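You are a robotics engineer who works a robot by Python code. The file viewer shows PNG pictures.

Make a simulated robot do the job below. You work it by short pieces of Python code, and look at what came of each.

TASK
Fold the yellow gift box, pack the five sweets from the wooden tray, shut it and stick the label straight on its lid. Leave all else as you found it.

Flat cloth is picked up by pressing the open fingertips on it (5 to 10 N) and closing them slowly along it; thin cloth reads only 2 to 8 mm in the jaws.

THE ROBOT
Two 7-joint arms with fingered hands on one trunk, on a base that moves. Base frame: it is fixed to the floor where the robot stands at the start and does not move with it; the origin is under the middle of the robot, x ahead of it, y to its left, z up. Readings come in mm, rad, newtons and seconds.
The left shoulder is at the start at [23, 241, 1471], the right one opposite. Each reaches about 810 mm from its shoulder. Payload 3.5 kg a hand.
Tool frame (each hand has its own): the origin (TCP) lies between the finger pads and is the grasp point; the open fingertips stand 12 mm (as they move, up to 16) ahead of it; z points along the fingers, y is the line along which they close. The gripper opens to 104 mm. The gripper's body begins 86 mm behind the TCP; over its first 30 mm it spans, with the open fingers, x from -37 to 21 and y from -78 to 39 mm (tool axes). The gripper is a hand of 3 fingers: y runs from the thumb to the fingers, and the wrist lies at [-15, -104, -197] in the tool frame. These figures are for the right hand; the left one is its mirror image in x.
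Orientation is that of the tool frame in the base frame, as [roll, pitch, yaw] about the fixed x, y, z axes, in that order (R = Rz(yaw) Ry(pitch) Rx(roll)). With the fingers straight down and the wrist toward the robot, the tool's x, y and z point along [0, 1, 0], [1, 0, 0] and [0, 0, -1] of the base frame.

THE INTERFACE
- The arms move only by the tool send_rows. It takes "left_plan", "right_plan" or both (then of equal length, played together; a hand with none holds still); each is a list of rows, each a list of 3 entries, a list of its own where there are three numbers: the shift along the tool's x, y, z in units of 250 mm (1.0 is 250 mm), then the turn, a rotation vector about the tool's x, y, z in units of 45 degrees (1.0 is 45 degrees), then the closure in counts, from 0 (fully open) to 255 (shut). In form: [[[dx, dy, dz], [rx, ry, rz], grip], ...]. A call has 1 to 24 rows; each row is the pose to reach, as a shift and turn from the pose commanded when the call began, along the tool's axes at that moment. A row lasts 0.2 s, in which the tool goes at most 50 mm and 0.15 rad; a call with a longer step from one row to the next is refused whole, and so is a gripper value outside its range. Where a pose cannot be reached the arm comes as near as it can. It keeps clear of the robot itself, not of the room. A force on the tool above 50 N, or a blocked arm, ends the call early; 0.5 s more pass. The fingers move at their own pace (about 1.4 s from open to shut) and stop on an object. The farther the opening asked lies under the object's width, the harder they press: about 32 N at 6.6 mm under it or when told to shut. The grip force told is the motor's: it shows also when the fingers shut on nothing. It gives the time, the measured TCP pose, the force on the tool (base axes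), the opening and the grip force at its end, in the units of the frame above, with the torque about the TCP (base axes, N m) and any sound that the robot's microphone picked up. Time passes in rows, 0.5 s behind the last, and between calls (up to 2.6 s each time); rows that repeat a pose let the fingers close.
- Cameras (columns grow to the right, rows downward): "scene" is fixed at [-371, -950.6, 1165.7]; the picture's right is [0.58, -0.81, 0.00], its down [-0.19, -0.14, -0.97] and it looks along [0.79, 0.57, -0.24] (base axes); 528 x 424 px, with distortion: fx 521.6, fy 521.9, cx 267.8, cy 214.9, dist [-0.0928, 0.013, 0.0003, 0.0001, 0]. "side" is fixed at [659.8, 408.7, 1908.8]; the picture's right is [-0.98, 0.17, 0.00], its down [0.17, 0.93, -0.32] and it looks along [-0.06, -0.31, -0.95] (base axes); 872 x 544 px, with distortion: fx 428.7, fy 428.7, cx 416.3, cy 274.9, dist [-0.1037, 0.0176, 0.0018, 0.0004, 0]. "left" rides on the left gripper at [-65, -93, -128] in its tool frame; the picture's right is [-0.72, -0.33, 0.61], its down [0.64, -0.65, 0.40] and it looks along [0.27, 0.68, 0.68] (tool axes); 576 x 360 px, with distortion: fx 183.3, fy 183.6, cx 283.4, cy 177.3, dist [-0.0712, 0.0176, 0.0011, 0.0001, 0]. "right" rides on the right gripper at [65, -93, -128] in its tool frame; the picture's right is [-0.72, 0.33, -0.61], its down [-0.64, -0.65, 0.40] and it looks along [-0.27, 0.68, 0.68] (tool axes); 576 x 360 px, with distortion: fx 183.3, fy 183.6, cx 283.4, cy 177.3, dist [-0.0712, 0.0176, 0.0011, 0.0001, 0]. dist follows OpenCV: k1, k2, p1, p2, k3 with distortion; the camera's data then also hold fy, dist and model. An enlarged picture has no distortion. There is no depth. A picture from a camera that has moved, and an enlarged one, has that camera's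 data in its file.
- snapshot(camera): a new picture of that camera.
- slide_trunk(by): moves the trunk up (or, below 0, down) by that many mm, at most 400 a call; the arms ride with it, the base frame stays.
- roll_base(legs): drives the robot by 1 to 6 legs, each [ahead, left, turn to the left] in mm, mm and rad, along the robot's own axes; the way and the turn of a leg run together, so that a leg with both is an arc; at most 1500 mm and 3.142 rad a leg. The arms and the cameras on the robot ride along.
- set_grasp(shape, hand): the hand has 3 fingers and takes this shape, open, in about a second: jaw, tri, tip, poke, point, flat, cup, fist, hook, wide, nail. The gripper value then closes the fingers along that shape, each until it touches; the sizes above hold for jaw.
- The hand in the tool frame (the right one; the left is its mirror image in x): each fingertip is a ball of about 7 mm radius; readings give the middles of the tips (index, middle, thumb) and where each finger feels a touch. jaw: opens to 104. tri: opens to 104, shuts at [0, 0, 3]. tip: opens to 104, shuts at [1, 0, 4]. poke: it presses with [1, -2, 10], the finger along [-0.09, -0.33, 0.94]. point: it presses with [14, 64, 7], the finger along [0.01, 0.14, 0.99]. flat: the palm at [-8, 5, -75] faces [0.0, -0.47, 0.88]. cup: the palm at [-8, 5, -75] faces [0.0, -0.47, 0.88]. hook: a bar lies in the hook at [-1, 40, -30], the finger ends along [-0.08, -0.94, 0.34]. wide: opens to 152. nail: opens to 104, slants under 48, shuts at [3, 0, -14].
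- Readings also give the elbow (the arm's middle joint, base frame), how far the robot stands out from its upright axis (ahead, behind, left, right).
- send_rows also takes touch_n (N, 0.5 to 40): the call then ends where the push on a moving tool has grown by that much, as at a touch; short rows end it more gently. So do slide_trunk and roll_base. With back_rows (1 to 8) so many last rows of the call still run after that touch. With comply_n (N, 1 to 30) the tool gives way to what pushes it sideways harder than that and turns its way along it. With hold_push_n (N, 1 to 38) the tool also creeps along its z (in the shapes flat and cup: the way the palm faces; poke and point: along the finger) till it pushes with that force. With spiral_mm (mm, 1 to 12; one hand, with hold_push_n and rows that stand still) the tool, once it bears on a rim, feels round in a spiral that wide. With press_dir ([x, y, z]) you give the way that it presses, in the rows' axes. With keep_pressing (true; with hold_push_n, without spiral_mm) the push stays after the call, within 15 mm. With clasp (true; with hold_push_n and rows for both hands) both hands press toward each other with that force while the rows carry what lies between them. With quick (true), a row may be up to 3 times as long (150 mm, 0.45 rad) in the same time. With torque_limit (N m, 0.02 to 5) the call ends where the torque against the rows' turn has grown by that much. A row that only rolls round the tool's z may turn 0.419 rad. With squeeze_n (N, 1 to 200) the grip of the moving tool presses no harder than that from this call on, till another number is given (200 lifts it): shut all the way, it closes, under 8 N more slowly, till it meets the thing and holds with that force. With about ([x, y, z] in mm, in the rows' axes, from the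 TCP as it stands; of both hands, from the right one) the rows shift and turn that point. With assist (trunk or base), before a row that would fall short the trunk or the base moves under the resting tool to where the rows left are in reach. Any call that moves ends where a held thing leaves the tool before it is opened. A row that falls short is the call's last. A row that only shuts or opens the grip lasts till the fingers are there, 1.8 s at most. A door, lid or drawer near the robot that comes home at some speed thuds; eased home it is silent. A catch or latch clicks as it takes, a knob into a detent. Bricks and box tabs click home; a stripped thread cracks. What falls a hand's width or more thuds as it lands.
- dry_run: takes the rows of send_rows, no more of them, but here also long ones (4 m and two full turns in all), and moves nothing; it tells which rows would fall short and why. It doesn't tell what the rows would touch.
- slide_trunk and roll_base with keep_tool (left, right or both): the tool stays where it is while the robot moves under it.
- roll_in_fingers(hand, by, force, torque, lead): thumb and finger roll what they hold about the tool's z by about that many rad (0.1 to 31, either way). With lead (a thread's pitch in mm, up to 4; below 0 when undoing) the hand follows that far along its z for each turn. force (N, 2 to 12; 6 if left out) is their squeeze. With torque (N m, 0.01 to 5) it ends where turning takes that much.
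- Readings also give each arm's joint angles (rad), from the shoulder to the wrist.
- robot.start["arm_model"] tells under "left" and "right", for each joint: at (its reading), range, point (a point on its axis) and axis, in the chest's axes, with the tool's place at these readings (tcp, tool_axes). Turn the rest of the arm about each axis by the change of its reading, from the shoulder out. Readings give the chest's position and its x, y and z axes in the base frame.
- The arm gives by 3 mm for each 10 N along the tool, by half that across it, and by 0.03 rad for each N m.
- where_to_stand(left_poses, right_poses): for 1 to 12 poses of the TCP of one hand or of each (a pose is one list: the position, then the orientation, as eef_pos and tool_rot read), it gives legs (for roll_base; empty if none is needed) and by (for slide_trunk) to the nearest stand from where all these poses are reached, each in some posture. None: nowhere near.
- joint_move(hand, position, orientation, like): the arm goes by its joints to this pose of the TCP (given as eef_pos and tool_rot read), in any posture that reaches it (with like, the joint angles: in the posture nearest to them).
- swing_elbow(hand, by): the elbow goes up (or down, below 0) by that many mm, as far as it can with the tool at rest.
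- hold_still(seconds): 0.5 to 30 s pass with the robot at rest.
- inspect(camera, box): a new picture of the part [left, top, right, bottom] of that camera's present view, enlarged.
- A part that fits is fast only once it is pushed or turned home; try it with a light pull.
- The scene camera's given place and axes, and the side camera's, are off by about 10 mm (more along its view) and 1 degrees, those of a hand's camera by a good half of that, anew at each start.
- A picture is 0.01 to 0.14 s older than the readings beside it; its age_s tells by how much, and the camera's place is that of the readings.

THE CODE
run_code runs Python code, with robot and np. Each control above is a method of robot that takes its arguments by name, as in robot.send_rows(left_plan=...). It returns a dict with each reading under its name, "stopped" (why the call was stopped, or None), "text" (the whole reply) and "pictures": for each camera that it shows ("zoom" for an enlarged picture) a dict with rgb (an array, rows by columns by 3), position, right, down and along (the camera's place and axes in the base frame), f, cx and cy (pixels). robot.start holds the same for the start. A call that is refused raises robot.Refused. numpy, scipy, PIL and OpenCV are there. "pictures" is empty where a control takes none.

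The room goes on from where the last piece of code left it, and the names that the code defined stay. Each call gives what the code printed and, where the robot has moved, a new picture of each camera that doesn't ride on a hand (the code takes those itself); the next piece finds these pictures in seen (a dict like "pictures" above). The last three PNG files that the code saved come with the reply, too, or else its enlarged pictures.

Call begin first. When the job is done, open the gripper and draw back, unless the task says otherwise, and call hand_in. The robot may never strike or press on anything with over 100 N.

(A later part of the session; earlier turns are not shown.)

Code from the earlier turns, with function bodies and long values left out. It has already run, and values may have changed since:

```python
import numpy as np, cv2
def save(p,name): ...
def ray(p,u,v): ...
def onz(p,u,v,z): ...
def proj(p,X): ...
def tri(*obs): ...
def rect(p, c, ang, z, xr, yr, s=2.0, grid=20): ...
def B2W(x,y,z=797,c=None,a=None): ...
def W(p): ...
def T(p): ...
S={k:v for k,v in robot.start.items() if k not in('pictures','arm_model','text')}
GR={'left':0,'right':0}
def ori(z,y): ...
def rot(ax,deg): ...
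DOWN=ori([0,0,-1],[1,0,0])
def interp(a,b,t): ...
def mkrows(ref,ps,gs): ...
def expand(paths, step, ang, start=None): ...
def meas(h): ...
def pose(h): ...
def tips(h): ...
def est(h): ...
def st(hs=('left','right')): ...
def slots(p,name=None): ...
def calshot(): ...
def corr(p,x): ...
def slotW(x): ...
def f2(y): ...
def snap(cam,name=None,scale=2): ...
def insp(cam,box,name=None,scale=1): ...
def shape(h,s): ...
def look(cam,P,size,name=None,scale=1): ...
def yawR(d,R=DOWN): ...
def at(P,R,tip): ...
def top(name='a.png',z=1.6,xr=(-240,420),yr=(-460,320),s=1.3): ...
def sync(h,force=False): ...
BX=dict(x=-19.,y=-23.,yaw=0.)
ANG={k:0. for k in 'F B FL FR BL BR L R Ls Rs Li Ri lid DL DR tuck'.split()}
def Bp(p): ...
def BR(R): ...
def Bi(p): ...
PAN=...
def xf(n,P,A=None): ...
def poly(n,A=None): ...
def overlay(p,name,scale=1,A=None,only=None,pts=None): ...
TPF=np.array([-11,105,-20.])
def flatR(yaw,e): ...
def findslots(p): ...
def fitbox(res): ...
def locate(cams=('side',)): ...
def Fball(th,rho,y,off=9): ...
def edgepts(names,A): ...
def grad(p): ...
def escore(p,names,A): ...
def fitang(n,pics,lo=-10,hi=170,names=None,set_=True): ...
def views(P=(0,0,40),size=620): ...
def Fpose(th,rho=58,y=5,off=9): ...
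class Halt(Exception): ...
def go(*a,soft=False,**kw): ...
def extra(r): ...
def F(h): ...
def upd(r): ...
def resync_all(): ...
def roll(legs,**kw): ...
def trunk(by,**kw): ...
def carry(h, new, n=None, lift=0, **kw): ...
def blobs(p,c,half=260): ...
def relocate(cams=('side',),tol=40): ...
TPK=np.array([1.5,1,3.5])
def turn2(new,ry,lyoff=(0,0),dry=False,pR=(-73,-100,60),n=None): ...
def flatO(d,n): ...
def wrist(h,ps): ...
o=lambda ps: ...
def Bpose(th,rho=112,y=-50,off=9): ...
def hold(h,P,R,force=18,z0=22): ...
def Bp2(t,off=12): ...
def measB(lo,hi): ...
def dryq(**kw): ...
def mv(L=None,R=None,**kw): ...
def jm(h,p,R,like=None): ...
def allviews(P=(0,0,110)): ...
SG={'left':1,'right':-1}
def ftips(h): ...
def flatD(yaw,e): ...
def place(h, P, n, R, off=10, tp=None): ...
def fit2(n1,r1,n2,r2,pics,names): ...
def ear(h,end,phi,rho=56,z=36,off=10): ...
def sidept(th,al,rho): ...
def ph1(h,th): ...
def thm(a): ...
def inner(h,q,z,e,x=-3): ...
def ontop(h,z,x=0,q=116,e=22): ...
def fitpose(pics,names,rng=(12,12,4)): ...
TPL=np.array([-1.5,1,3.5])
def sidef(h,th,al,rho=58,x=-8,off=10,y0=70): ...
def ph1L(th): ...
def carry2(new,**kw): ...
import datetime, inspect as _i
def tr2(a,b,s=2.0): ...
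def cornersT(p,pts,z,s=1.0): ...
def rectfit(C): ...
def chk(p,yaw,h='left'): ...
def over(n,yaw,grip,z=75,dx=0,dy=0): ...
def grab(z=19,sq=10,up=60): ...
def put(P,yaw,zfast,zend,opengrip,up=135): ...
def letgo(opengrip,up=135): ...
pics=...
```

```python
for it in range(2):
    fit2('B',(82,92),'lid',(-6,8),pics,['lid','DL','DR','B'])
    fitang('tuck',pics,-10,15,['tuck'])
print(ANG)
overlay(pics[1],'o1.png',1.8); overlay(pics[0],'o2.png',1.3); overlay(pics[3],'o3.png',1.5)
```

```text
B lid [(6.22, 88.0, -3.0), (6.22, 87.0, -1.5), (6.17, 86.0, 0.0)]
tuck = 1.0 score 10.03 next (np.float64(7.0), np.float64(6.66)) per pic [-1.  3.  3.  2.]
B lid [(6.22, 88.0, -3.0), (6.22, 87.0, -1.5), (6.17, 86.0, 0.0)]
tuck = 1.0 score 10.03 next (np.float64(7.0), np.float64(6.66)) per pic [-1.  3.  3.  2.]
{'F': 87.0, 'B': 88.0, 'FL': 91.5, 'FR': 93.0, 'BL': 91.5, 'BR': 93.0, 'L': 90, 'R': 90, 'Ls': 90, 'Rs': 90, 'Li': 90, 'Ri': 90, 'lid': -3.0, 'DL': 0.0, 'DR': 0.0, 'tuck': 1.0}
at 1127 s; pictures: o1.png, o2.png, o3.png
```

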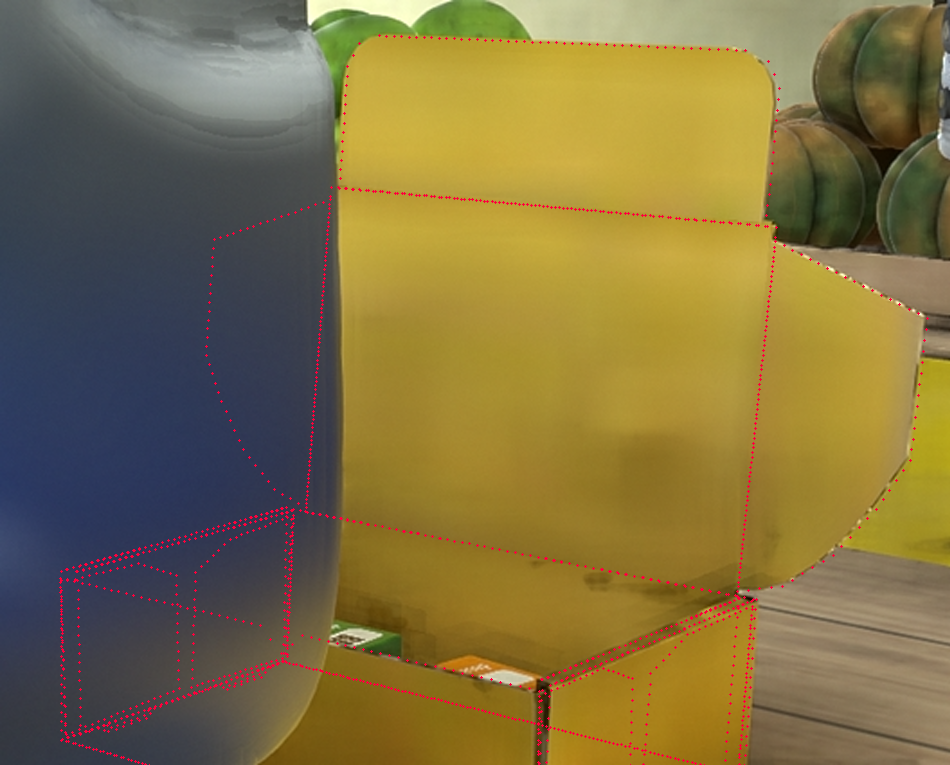

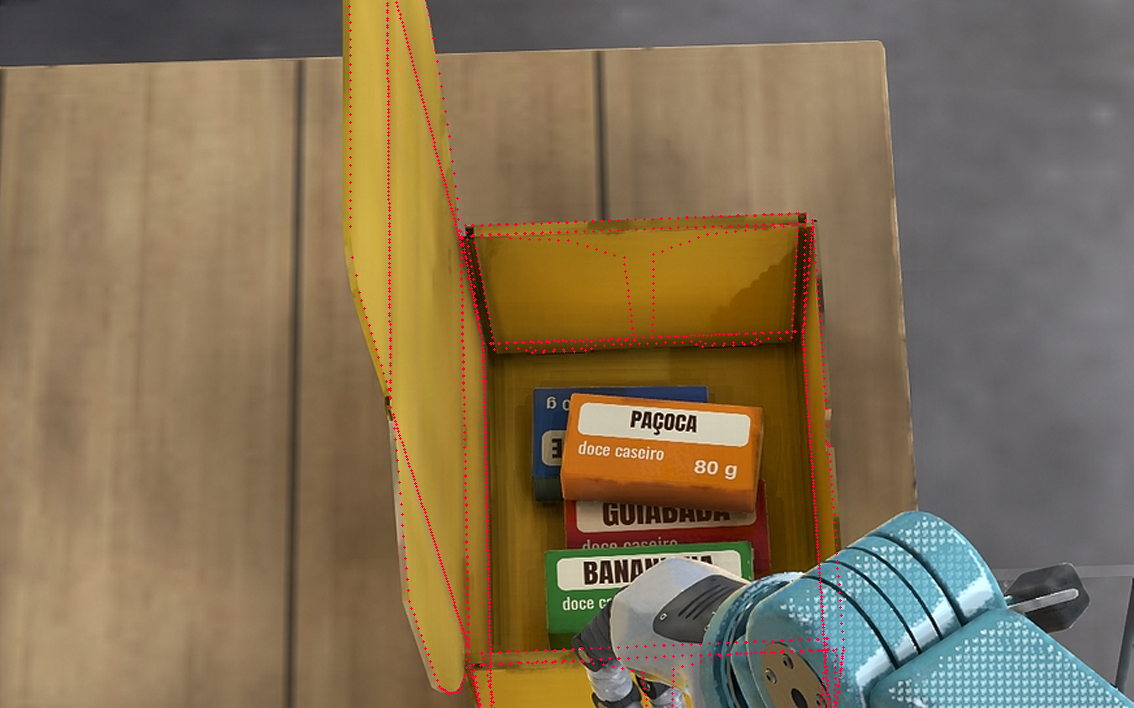

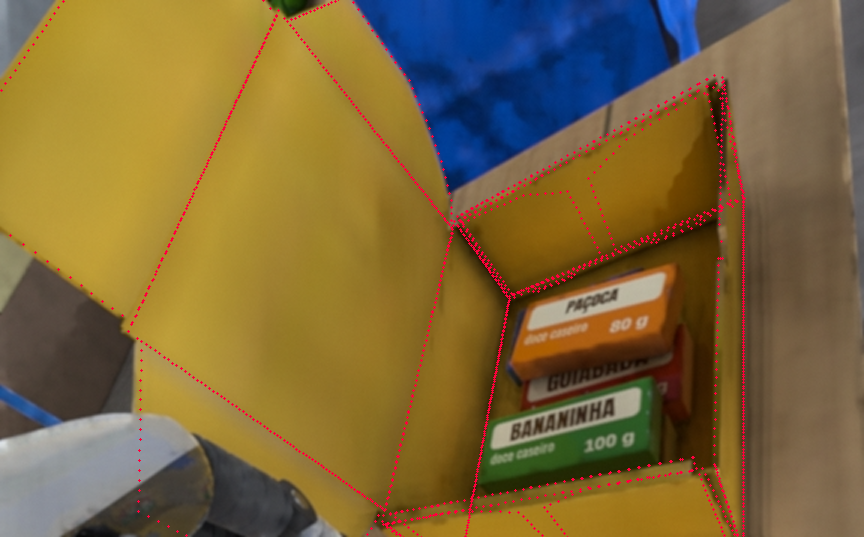

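```python
BX['y']=-13.0; BX['yaw']=0.55
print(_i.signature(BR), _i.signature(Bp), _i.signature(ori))
HX,HZ=85.5,79.0
def lidax(al):
    a=np.radians(al); return np.array([-np.cos(a),0,np.sin(a)]), np.array([np.sin(a),0,np.cos(a)])
EY=np.array([0,1.,0])
def lidpt(al,l,y,n=0):
    lv,nv=lidax(al); return np.array([HX,y,HZ])+l*lv+n*nv
def tuckax(al,th):
    lv,nv=lidax(al); t=np.radians(th); return np.cos(t)*lv-np.sin(t)*nv, np.sin(t)*lv+np.cos(t)*nv
def tuckpt(al,th,r,y,n=0):
    tv,nv=tuckax(al,th); return lidpt(al,158,y)+r*tv+n*nv
def flappt(al,s,ph,l,r,n=0):
    lv,nv=lidax(al); p=np.radians(ph)
    d=np.cos(p)*s*EY-np.sin(p)*nv; nf=np.sin(p)*s*EY+np.cos(p)*nv
    return lidpt(al,l,s*115)+r*d+n*nf
def Rbox(R): return rot([0,0,1],BX['yaw'])@R
print(np.round(Rbox(DOWN)-BR(DOWN),4))
def holdR(h,al,th,roll_,lead=0):
    tv,nv=tuckax(al,th+lead); s=-SG[h]
    z=-tv*np.cos(np.radians(roll_))+s*EY*np.sin(np.radians(roll_))
    return BR(ori(z,nv))
def pointR(h,t=35,yaw=0):
    s=SG[h]; t=np.radians(t)
    z=np.array([0,-s*np.sin(t),-np.cos(t)]); y=np.array([0,-s*np.cos(t),np.sin(t)])
    return BR(rot([0,0,1],s*yaw)@ori(z,y))
for ro in [0,20,30]:
    Rh=holdR('right',95,1,ro); P=Bp(tuckpt(95,1,24,70))
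    print(ro,dryq(R=[(P-Rh[:,2]*90,Rh),(P,Rh)],step=50))
for t,yw in [(35,0),(25,0),(35,10)]:
    Rp=pointR('left',t,yw); tp=np.array([-14,63,0.])
    print(t,yw,dryq(L=[(at(Bp(flappt(95,1,0,95,110,20)),Rp,tp),Rp),(at(Bp(flappt(95,1,0,95,52,16)),Rp,tp),Rp),(at(Bp(flappt(95,1,95,95,52,8)),Rp,tp),Rp)],step=50))
```

```text
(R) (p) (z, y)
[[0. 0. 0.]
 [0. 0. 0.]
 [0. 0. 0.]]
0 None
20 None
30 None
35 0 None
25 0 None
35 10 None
at 1131 s; pictures: scene, side
```

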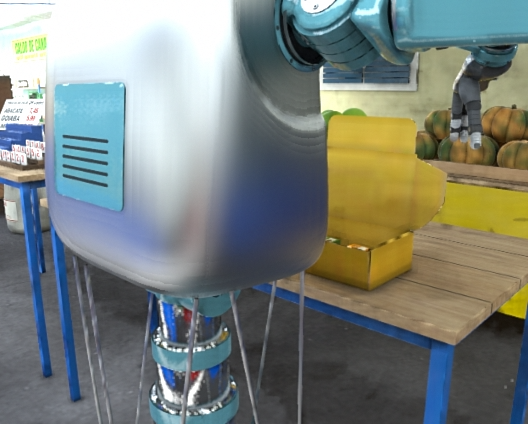

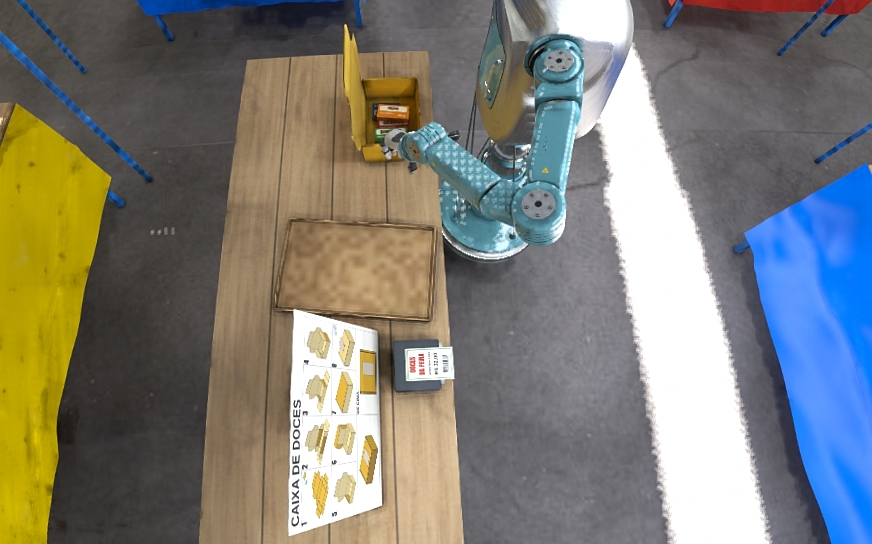

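```python
Rh=holdR('right',95,1,20); P=Bp(tuckpt(95,1,26,70))
mv(R=[(np.array([-10,-260,370.]),yawR(20),130)],step=45)
print(S['right_joint angles'])
mv(R=[(P-Rh[:,2]*100,Rh,130)],step=45)
print(S['right_joint angles'])
Rp=pointR('left',35)
mv(L=[(Bp([20,330,190.]),Rp)],step=40)
shape('left','point')
print(S['left_fingertips'],S['left_joint angles'],GR)
mv(R=[(P,Rh,130)],step=20,hold=1)
st()
z1=look('right',Bp(tuckpt(95,1,26,70)),200,'l1.png',1.3)
z2=look('left',Bp(tuckpt(95,1,0,100)),350,'l2.png',1.3)
```

```text
[-0.367, 2.016, 0.759, 2.269, 1.621, -0.983, 0.731]
DRY right hand would fall short: row 6, 7 (row 6: joint 1, 2 at its end (1 is at the shoulder); short by 44.0 mm and 0.07 rad; another posture of the arm reaches the last pose; with assist the robot looks for a place from which the rows are in reach)
Traceback (most recent call last):
  File "code118", line 4, in <module>
    mv(R=[(P-Rh[:,2]*100,Rh,130)],step=45)
    ~~^^^^^^^^^^^^^^^^^^^^^^^^^^^^^^^^^^^^
  File "code42", line 13, in mv
    if t: print('DRY',t); raise Halt('dry')
                          ^^^^^^^^^^^^^^^^^
Halt: dry
at 1134 s; pictures: scene, side
```

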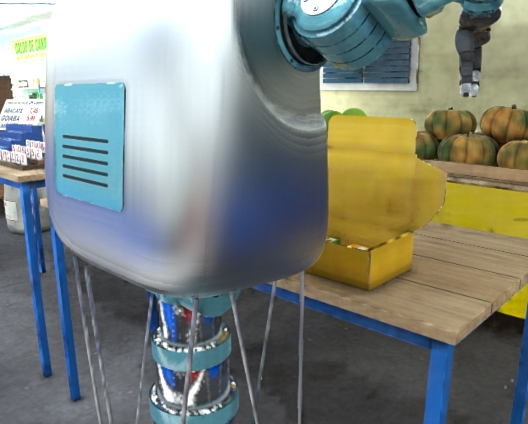

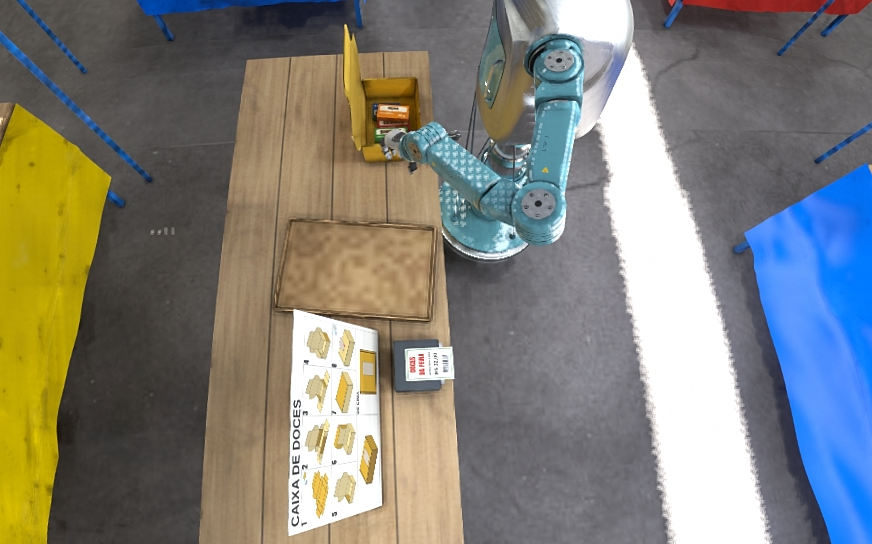

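```python
trunk(50)
jm('right',np.array([-10,-180,400.]),Rh,like=[-0.9,0.9,0.9,1.9,1.3,-1.4,0.0])
roll([[30,0,0]])
print(T(S['chest position']),S['right_joint angles'])
print(dryq(R=[(P-Rh[:,2]*90,Rh),(P,Rh)],step=50))
Rp=pointR('left',35); tp=np.array([-14,63,0.])
print(dryq(L=[(at(Bp(flappt(95,1,0,95,110,20)),Rp,tp),Rp),(at(Bp(flappt(95,1,0,95,52,16)),Rp,tp),Rp),(at(Bp(flappt(95,1,95,95,52,8)),Rp,tp),Rp)],step=50))
st()
```

```text
chest [-399.7  -13.5  502.9] None
R p [ -11.1 -179.9  399.7] z [-0.06  0.34 -0.94] y [ 1.    0.01 -0.07] F [-0.8  0.2 -1. ] gap 50.0 gf 0.0 elbz 653.0 
[-0.518, 2.208, 0.764, 2.292, 1.513, -0.784, 1.452]
chest [-372.3  -14.5  502.2] [210.0, -401.7, -0.127] None
[-372.3  -14.5  502.2] [-0.518, 2.21, 0.764, 2.286, 1.524, -0.784, 1.442]
right hand would fall short: row 4, 5, 6, 7 (row 4: joint 1, 2 at its end (1 is at the shoulder); short by 36.0 mm and 0.0 rad; another posture of the arm reaches the last pose; with assist the robot looks for a place from which the rows are in reach)
left hand would fall short: row 8 (row 8: the arm is stretched; short by 4.0 mm and 0.017 rad; another posture of the arm reaches the last pose; with assist the robot looks for a place from which the rows are in reach)
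L p [-17.7 226.9 221.3] z [ 0.  0. -1.] y [ 0.65 -0.76 -0.  ] F [-0.6  0.2  0.3] gap 54.1 gf 0.0 elbz 442.0 
R p [  18.8 -181.9  400.7] z [-0.07  0.34 -0.94] y [ 1.    0.01 -0.07] F [ 0.3 -0.7  0.6] gap 50.0 gf 0.0 elbz 652.0
at 1138 s; pictures: scene, side
```

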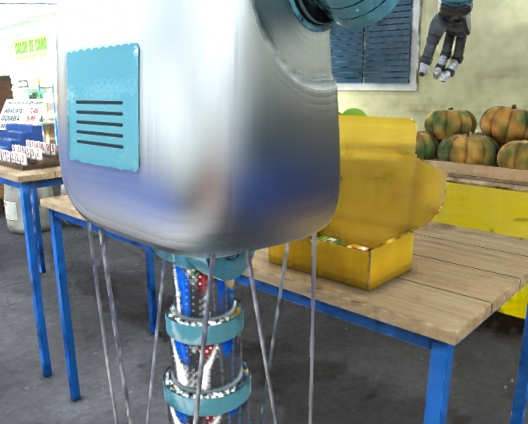

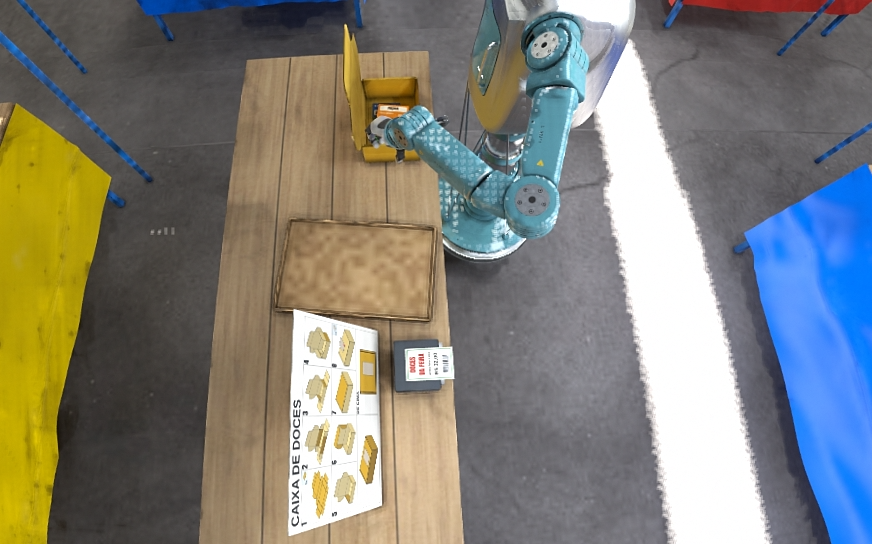

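```python
AM=robot.start['arm_model']
print(type(AM), AM.keys())
import json
print(json.dumps(AM['right'])[:2500])
```

```text
<class 'dict'> dict_keys(['left', 'right'])
{"at": [-0.40457, 0.67265, -0.04398, 2.03662, 0.34575, -0.90356, 0.40527], "range": [[-1.15192, 2.96706], [-0.40143, 2.56563], [-2.56563, 2.56563], [0.03491, 2.51327], [-2.86234, 2.86234], [-2.00713, 2.00713], [-3.00197, 3.00197]], "point": [[20.0, -173.5, 0.0], [20.0, -240.5, 0.0], [-7.9, -296.9, -65.1], [-46.8, -427.4, -228.9], [41.6, -415.3, -257.3], [221.3, -356.5, -266.9], [254.8, -356.5, -310.5]], "axis": [[0.0, -1.0, 0.0], [-0.9193, 0.0, 0.3937], [-0.3079, -0.6231, -0.719], [0.2855, -0.7814, 0.5549], [0.9492, 0.3105, -0.051], [0.3135, -0.9186, 0.2407], [0.6093, 0.0002, -0.7929]], "slides": [false, false, false, false, false, false, false], "tcp": [327.6, -341.4, -463.2], "tool_axes": [[-0.0009, 1.0, -0.0004], [1.0, 0.0009, 0.0094], [0.0094, -0.0004, -1.0]]}
at 1138 s; pictures: none, as the robot has not moved
```

```python
from scipy.spatial.transform import Rotation as Rot_
from scipy.optimize import least_squares
def _rod(a,t):
    a=a/np.linalg.norm(a); K=np.array([[0,-a[2],a[1]],[a[2],0,-a[0]],[-a[1],a[0],0]]); return np.eye(3)+np.sin(t)*K+(1-np.cos(t))*K@K
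AMN={h:{k:np.array(AM[h][k],float) for k in ['at','range','point','axis','tcp','tool_axes']} for h in AM}
def fk(h,q):
    m=AMN[h]; Rr=np.eye(3); t=np.zeros(3); pts=[]
    for i in range(7):
        pts.append(Rr@m['point'][i]+t)
        Ri=_rod(m['axis'][i],q[i]-m['at'][i]); ti=m['point'][i]-Ri@m['point'][i]
        t=Rr@ti+t; Rr=Rr@Ri
    return Rr@m['tcp']+t, Rr@m['tool_axes'].T, np.array(pts)
RTB=rot([0,0,1],7.14) if False else None
def chestT():
    c=np.array(S['chest position']); A=np.array(S['chest axes']).T
    c0=T(c); At=np.array([T(c+A[:,i]*100)-c0 for i in range(3)]).T/100
    return c0,At
c0,At=chestT()
for h in ['left','right']:
    p,Rr,pts=fk(h,S[h+'_joint angles']); print(h,np.round(c0+At@p,1),np.round(meas(h)[0],1),np.round(c0+At@pts[3]), np.round(np.abs(At@Rr-meas(h)[1]).max(),3))
def ikall(h,P,Rt,dc=(0,0,0),n=14,seed=0):
    c0,At=chestT(); c0=c0+np.array(dc,float)
    pc=At.T@(P-c0); Rc=At.T@Rt; m=AMN[h]; lo,hi=m['range'].T; out=[]; rs=np.random.RandomState(seed)
    for k in range(n):
        q0=lo+(hi-lo)*(0.15+0.7*rs.rand(7))
        def f(q):
            p,Rr,_=fk(h,q)
            mg=np.minimum(q-lo,hi-q)
            return np.r_[(p-pc)/10,Rot_.from_matrix(Rc.T@Rr).as_rotvec()*20,0.3*np.maximum(0,0.6-mg)]
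        r=least_squares(f,q0,bounds=(lo,hi),max_nfev=60)
        q=r.x; p,Rr,pts=fk(h,q)
        if np.linalg.norm(p-pc)<1.5 and np.linalg.norm(r.fun[3:6])<0.2:
            if not any(np.abs(q-o[1]).max()<0.25 for o in out):
                out.append((np.minimum(q-lo,hi-q).min(),q,c0+At@pts[3]))
    out.sort(key=lambda o:-o[0]); return out
def show(o,k=3):
    for m_,q,e in o[:k]: print('  margin %.2f'%m_,np.round(q,2),'elbow',np.round(e))
    if not o: print('  none')
print(AMN['left']['range'])
for nm,PP in [('pre',P-Rh[:,2]*75),('hold',P)]:
    print(nm); show(ikall('right',PP,Rh))
print('push0'); show(ikall('left',at(Bp(flappt(95,1,0,95,52,16)),Rp,tp),Rp))
```

```text
left [-18.5 227.1 222.7] [-17.7 226.9 221.3] [-272.  513.  445.] 0.003
right [  18.2 -179.9  401.4] [  18.8 -181.9  400.7] [-229. -486.  653.] 0.001
[[-1.2  3. ]
 [-0.4  2.6]
 [-2.6  2.6]
 [ 0.   2.5]
 [-2.9  2.9]
 [-2.   2. ]
 [-3.   3. ]]
pre
  margin 0.70 [ 1.7  0.3 -1.6  1.8 -2.1  1.2 -1.4] elbow [ -59. -325.  521.]
  margin 0.59 [ 1.5  0.3 -1.4  1.8  0.9 -1.4  1.6] elbow [ -59. -320.  465.]
  margin 0.28 [ 1.1  0.1 -0.9  1.8  0.6 -1.7  1.3] elbow [ -84. -269.  363.]
hold
  margin 0.60 [ 1.6  0.2 -1.7  1.8 -2.3  1.2 -1.4] elbow [ -54. -300.  480.]
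  margin 0.60 [ 1.3  0.2 -1.3  1.8  0.7 -1.4  1.6] elbow [ -70. -294.  399.]
  margin 0.43 [ 1.   0.1 -1.   1.8  0.5 -1.6  1.3] elbow [ -99. -265.  336.]
push0
  margin 0.64 [ 1.1  0.7 -1.6  0.7 -0.2  1.4  1.1] elbow [-128.  389.  377.]
  margin 0.60 [ 1.2  0.6 -2.   0.7  0.1  1.4  1. ] elbow [-117.  385.  395.]
  margin 0.59 [ 1.   0.7 -1.2  0.7 -0.6  1.4  1.2] elbow [-140.  386.  355.]
at 1138 s; pictures: none, as the robot has not moved
```

```python
Pi=np.array([40,-100,410.])
o=ikall('right',Pi,Rh); show(o)
cand=[q for m_,q,e in o if q[0]>0.5 and q[4]>0 and q[5]<0]
print(np.round(cand[0],2))
jm('right',Pi,Rh,like=[float(v) for v in cand[0]])
print(dryq(R=[(P-Rh[:,2]*90,Rh),(P,Rh)],step=50))
```

```text
margin 0.36 [ 1.7  0.8 -1.3  2.2  1.3 -1.4  1.5] elbow [-118. -444.  524.]
  margin 0.35 [ 1.7  0.8 -1.3  2.2 -1.9  1.4 -1.6] elbow [-120. -446.  532.]
  margin 0.13 [-0.8  2.4  1.1  2.2 -1.7  0.9 -1.5] elbow [-164. -431.  659.]
[ 1.7  0.8 -1.3  2.2  1.3 -1.4  1.5]
R p [  40.  -100.2  410.2] z [-0.07  0.35 -0.94] y [ 1.    0.01 -0.07] F [-0.2 -1.   0.1] gap 50.0 gf 0.0 elbz 512.0 
[1.658, 0.759, -1.241, 2.166, 1.253, -1.443, 1.511]
None
at 1143 s; pictures: scene, side
```

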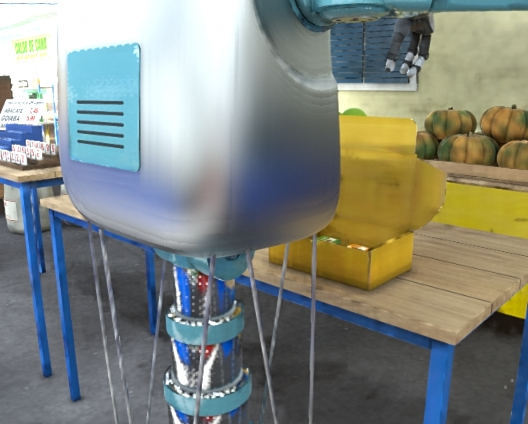

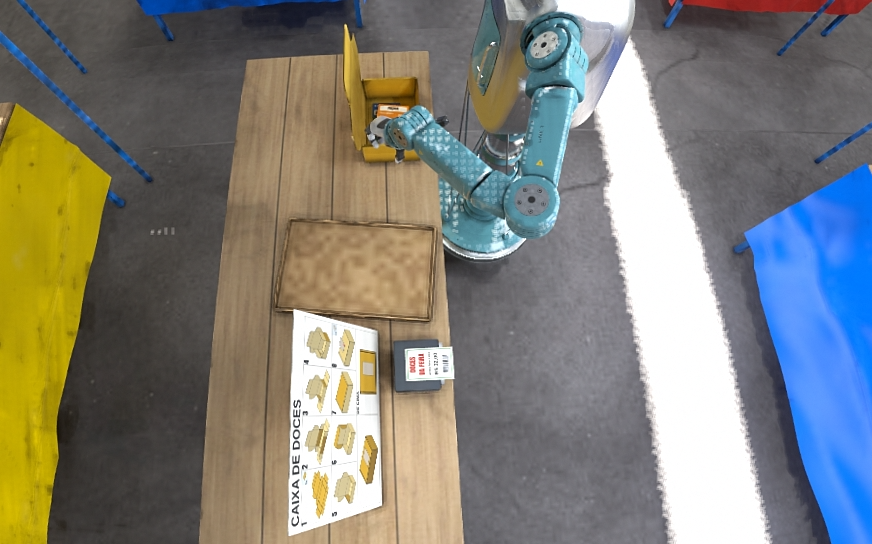

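```python
mv(L=[(Bp([0,320,200.]),Rp)],step=40)
shape('left','point')
print(S['left_fingertips'],S['left_joint angles'],GR)
mv(R=[(P-Rh[:,2]*90,Rh,130)],step=45)
mv(R=[(P,Rh,130)],step=20,hold=1)
st(); print(S['right_joint angles'])
z1=look('right',Bp(tuckpt(95,1,26,70)),200,'l1.png',1.3)
z2=look('left',Bp(tuckpt(95,1,0,100)),350,'l2.png',1.3)
z3=look('side',Bp(tuckpt(95,1,0,100)),300,'l3.png',1.)
```

```text
[[-13.8, 64.8, -1.4], [10.2, -7.0, -51.2], [-18.2, 33.5, -27.8]] [0.628, 1.229, -0.915, 1.384, 2.642, -1.372, -1.887] {'left': 0, 'right': 130}
L p [-22.6 306.5 200.3] z [ 0.   -0.58 -0.82] y [ 0.01 -0.82  0.58] F [-0.3 -0.6 -0.3] gap 0.0 gf 0.0 elbz 404.0 
R p [ 78.8  57.3 262.2] z [-0.07  0.34 -0.94] y [ 1.    0.01 -0.07] F [ 0.7 -0.3  0.2] gap 49.7 gf 0.1 elbz 442.0 
[1.44, 0.241, -1.52, 1.765, 0.799, -1.293, 1.707]
at 1149 s; pictures: scene, side, l1.png, l2.png, l3.png
```

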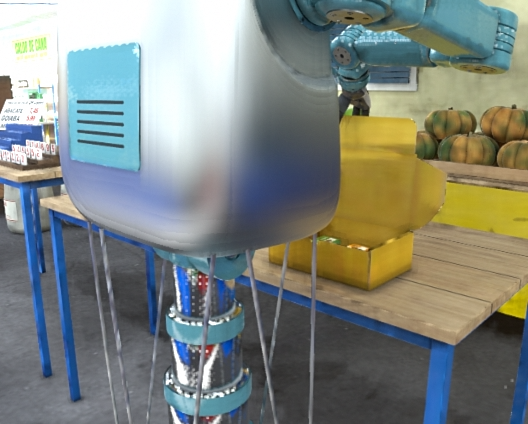

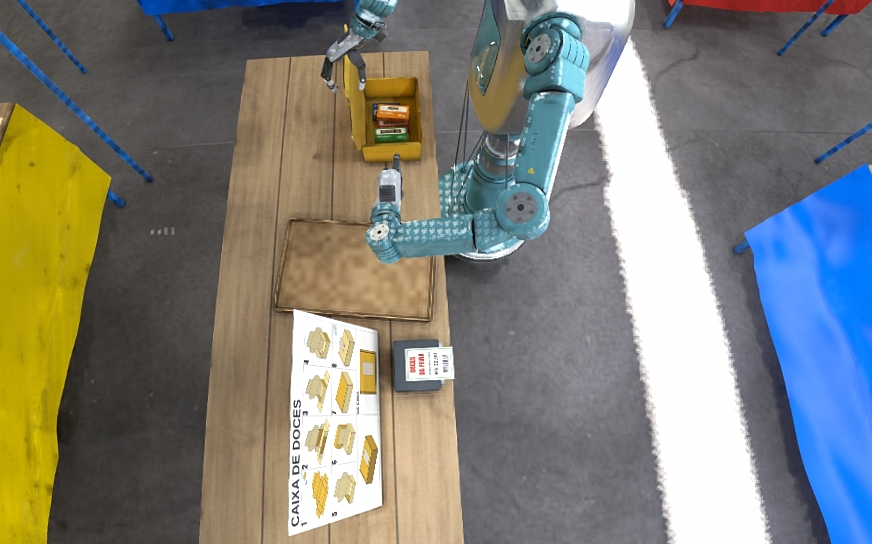

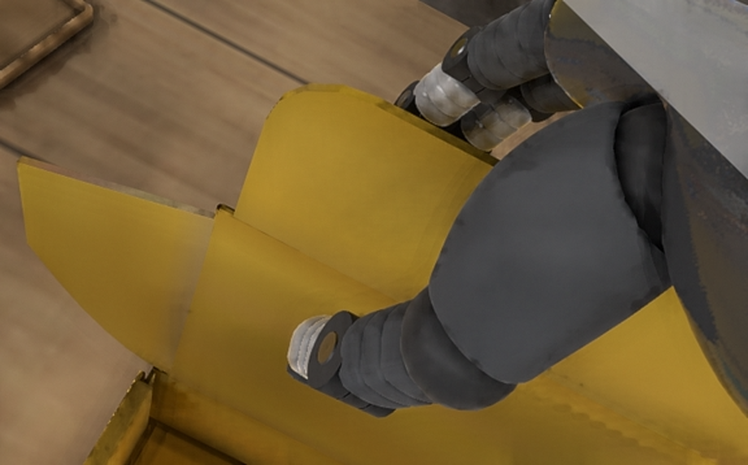

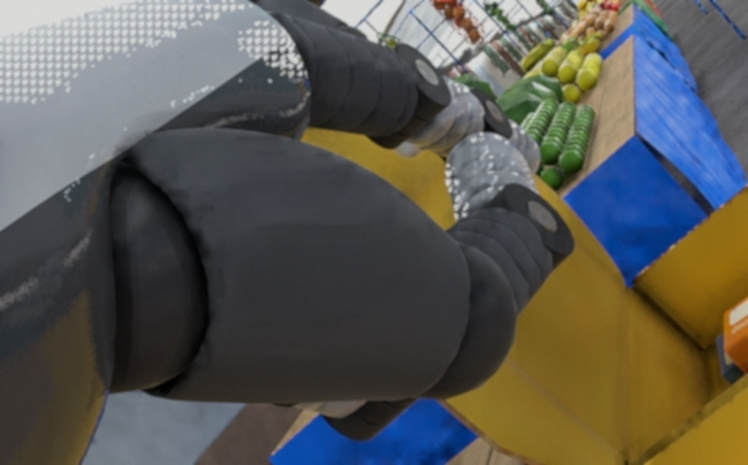

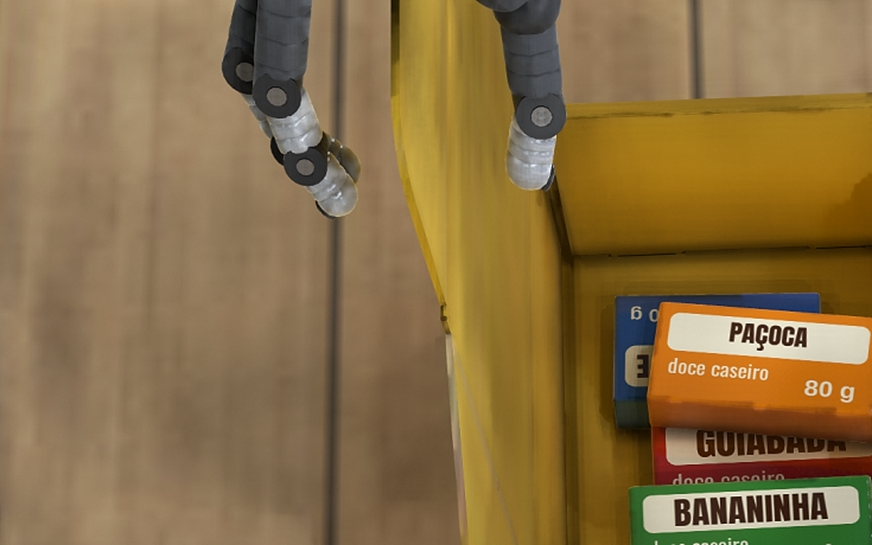

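```python
go(R=[(None,None,255)],squeeze_n=20,hold=2,quiet=True)
print(S['right_finger_gap'],S['right_grasp_force'],F('right'),np.round(Bi(tips('right').mean(0)),1))
TPP={'left':np.array([-13.8,64.8,-1.4]),'right':np.array([13.8,64.8,-1.4])}
def fp(h,ph,l=95,r=52,n=8.5,al=95,R=None):
    R=pointR(h,35) if R is None else R
    return (at(Bp(flappt(al,SG[h],ph,l,r,n)),R,TPP[h]),R)
mv(L=[fp('left',0,r=92,n=-10),fp('left',0,r=88,n=17),fp('left',0,r=54,n=17)],step=25,hold=1)
st(); print(S['left_joint angles'])
z3=look('side',Bp(flappt(95,1,0,95,30)),260,'l3.png',1.)
z1=look('right',Bp(flappt(95,1,0,95,30)),260,'l1.png',1.3)
```

```text
0.0 19.7 [0.1 0.3 0.1] [100.2  68.7 257.6]
L p [101.7 208.6 132.5] z [ 0.   -0.57 -0.82] y [ 0.01 -0.82  0.57] F [-0.4 -0.1 -0.2] gap 0.0 gf 0.1 elbz 346.0 
R p [ 78.9  57.1 262.3] z [-0.06  0.34 -0.94] y [ 1.    0.   -0.06] F [0.8 0.9 0.4] gap 0.0 gf 20.2 elbz 442.0 {'touch': [[5.0, -0.2, 3.8], [-12.3, -1.0, 3.0], [-0.7, -3.9, 1.3]]}
[0.93, 0.613, -1.0, 0.682, 2.393, -1.468, -1.909]
at 1155 s; pictures: scene, side, l3.png, l1.png
```

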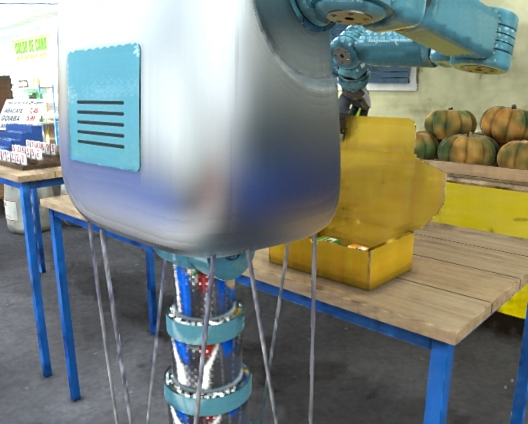

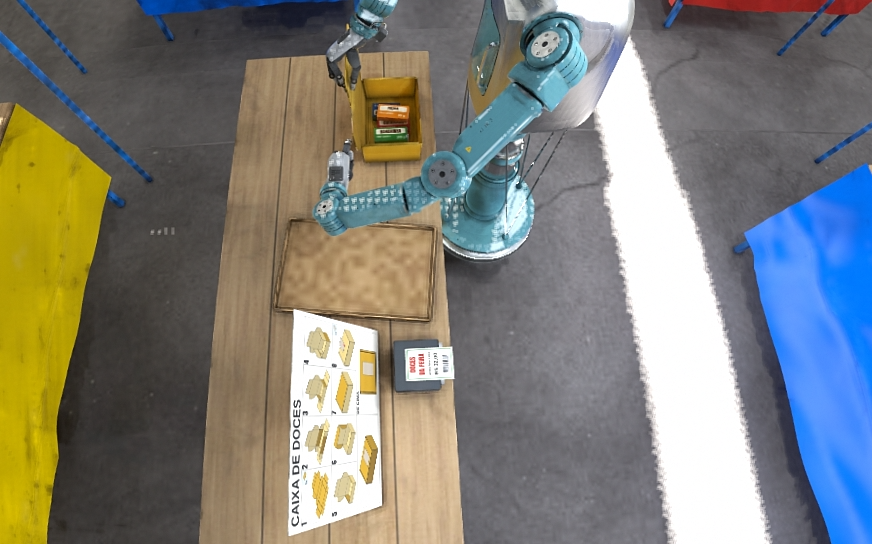

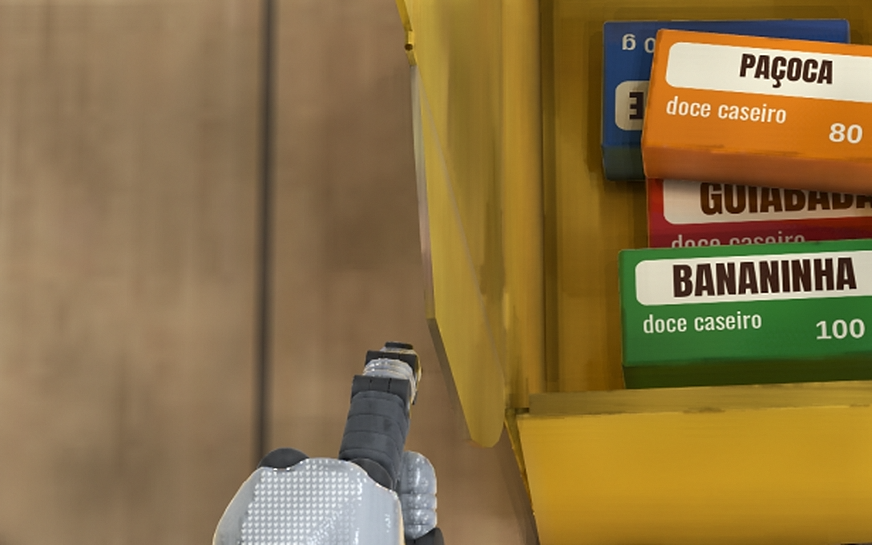

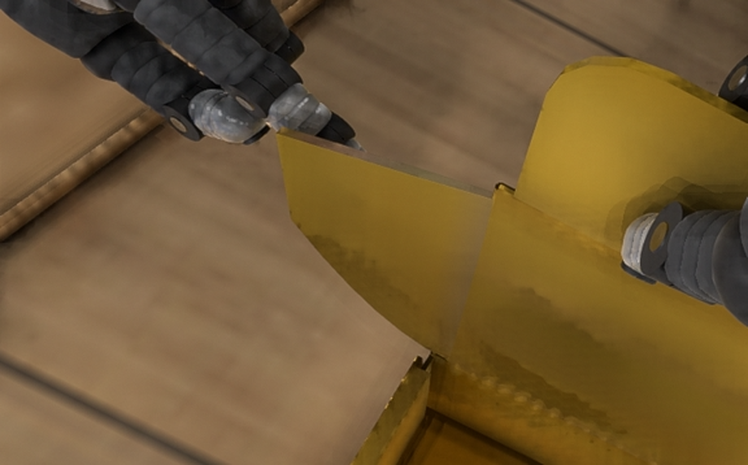

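```python
AL=98
go(R=[(Bp(tuckpt(AL,1,26,70)),holdR('right',AL,1,20))],L=[fp('left',0,r=54,n=14,al=AL)],quiet=True,soft=True)
def arc(h,a0,a1,stp=8,al=None,**kw):
    al=AL if al is None else al
    n=int(np.ceil(abs(a1-a0)/stp)); return [fp(h,a,al=al,**kw) for a in np.linspace(a0,a1,n+1)[1:]]
for a0,a1 in [(0,24),(24,50)]:
    go(L=arc('left',a0,a1),hold=2,quiet=True,soft=True)
    print(a1,np.round(F('left'),1),np.round(F('right'),1),S['stopped'])
z3=look('side',Bp(flappt(95,1,0,60,0)),300,'l3.png',1.)
z1=look('right',Bp(flappt(95,1,0,70,10)),300,'l1.png',1.3)
```

```text
24 [ 1.5  1.  -0.7] [-2.1  0.4  0.3] None
50 [ 1.3  1.4 -1. ] [-2.2 -1.4 -0.3] None
at 1158 s; pictures: scene, side, l3.png, l1.png
```

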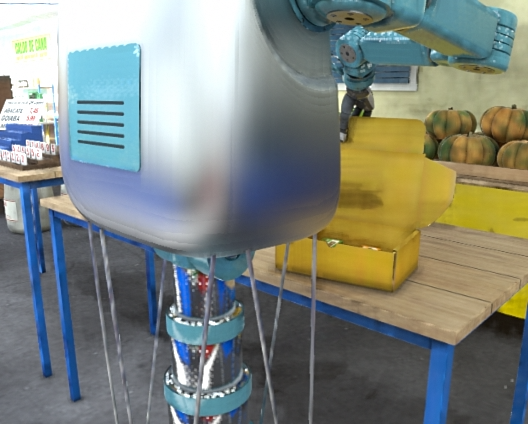

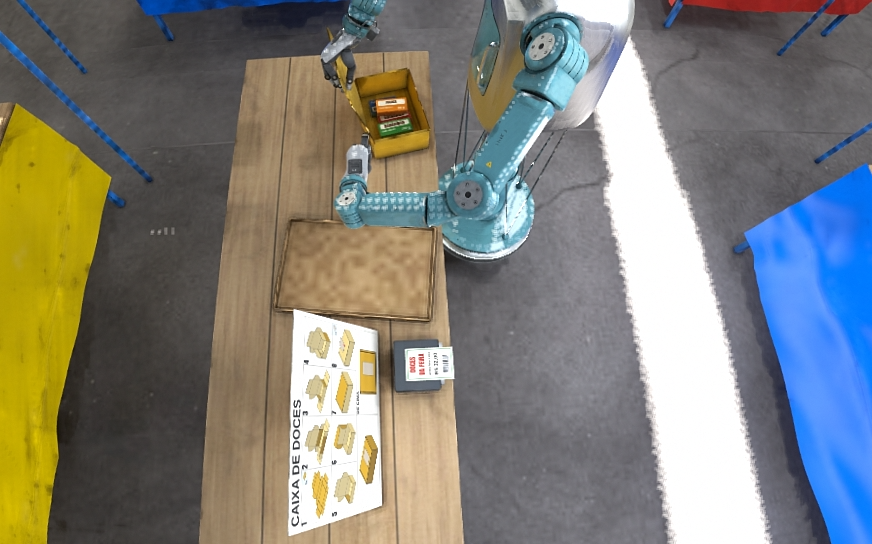

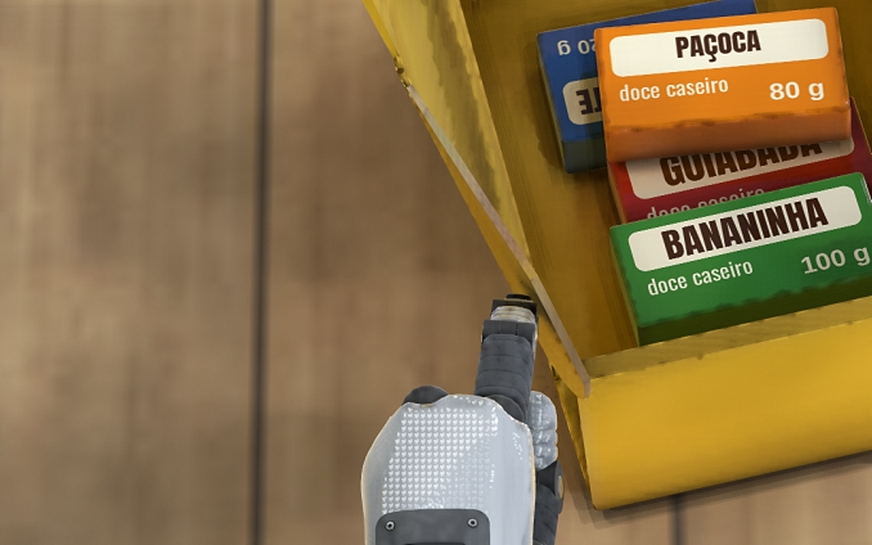

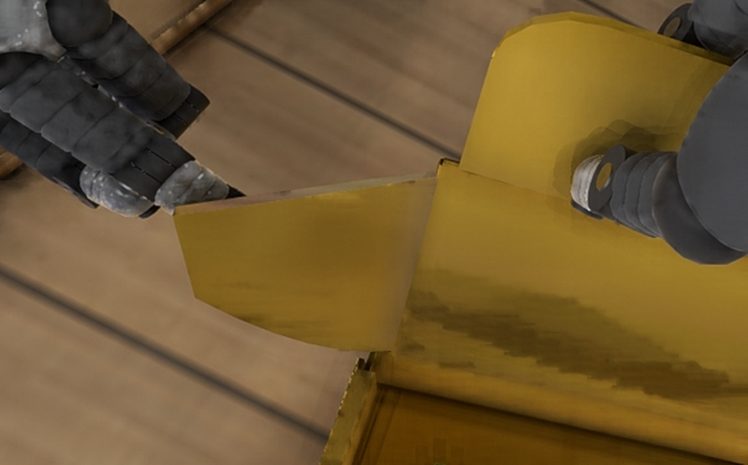

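```python
p0,R0=pose('left')
go(L=[(p0+np.array([22,15,0]),R0),(p0+np.array([30,70,10]),R0)],step=12,hold=1,quiet=True,soft=True)
st()
pics=[look('side',Bp([20,0,100.]),520),look('scene',Bp([40,-20,160.]),420),look('right',Bp([20,40,100.]),500)]
BX.update(x=-12,y=-33,yaw=12)
fitpose(pics,['L','R','F','base'],(24,24,7)); fitpose(pics,['L','R','F','base'],(6,6,2))
fit2('lid',(-12,6),'tuck',(-12,12),pics,['lid','tuck','DR'])
fitang('DL',pics,-10,50,['DL'])
print(BX,ANG)
overlay(pics[0],'o1.png',1.2); overlay(pics[1],'o2.png',1.6); overlay(pics[2],'o3.png',1.4)
```

```text
L p [ 84.8 265.8 148.3] z [ 0.   -0.57 -0.82] y [ 0.01 -0.82  0.57] F [ 0.4 -0.   0.8] gap 0.0 gf 0.0 elbz 354.0 
R p [ 88.8  57.8 259.9] z [-0.12  0.34 -0.93] y [ 0.99  0.01 -0.12] F [ 0.  -0.4 -0.6] gap 0.0 gf 20.5 elbz 442.0 {'touch': [[4.9, -1.1, 4.0], [-11.6, 0.8, 2.5], [0.0, -5.0, 3.1]]}
box {'x': -13.7, 'y': -31.3, 'yaw': 10.7} 6.6
box {'x': -13.7, 'y': -31.4, 'yaw': 10.7} 6.62
lid tuck [(3.54, -8.0, 1.5), (3.44, -8.0, 4.5), (3.36, -7.0, 1.5)]
DL = 1.0 score 6.45 next (np.float64(7.0), np.float64(2.87)) per pic [ 1. 40.  2.]
{'x': np.float64(-13.688293855834395), 'y': np.float64(-31.44252056324759), 'yaw': np.float64(10.718098728602827)} {'F': 87.0, 'B': 88.0, 'FL': 91.5, 'FR': 93.0, 'BL': 91.5, 'BR': 93.0, 'L': 90, 'R': 90, 'Ls': 90, 'Rs': 90, 'Li': 90, 'Ri': 90, 'lid': -8.0, 'DL': 1.0, 'DR': 0.0, 'tuck': 1.5}
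at 1160 s; pictures: scene, side, o1.png, o2.png, o3.png
```

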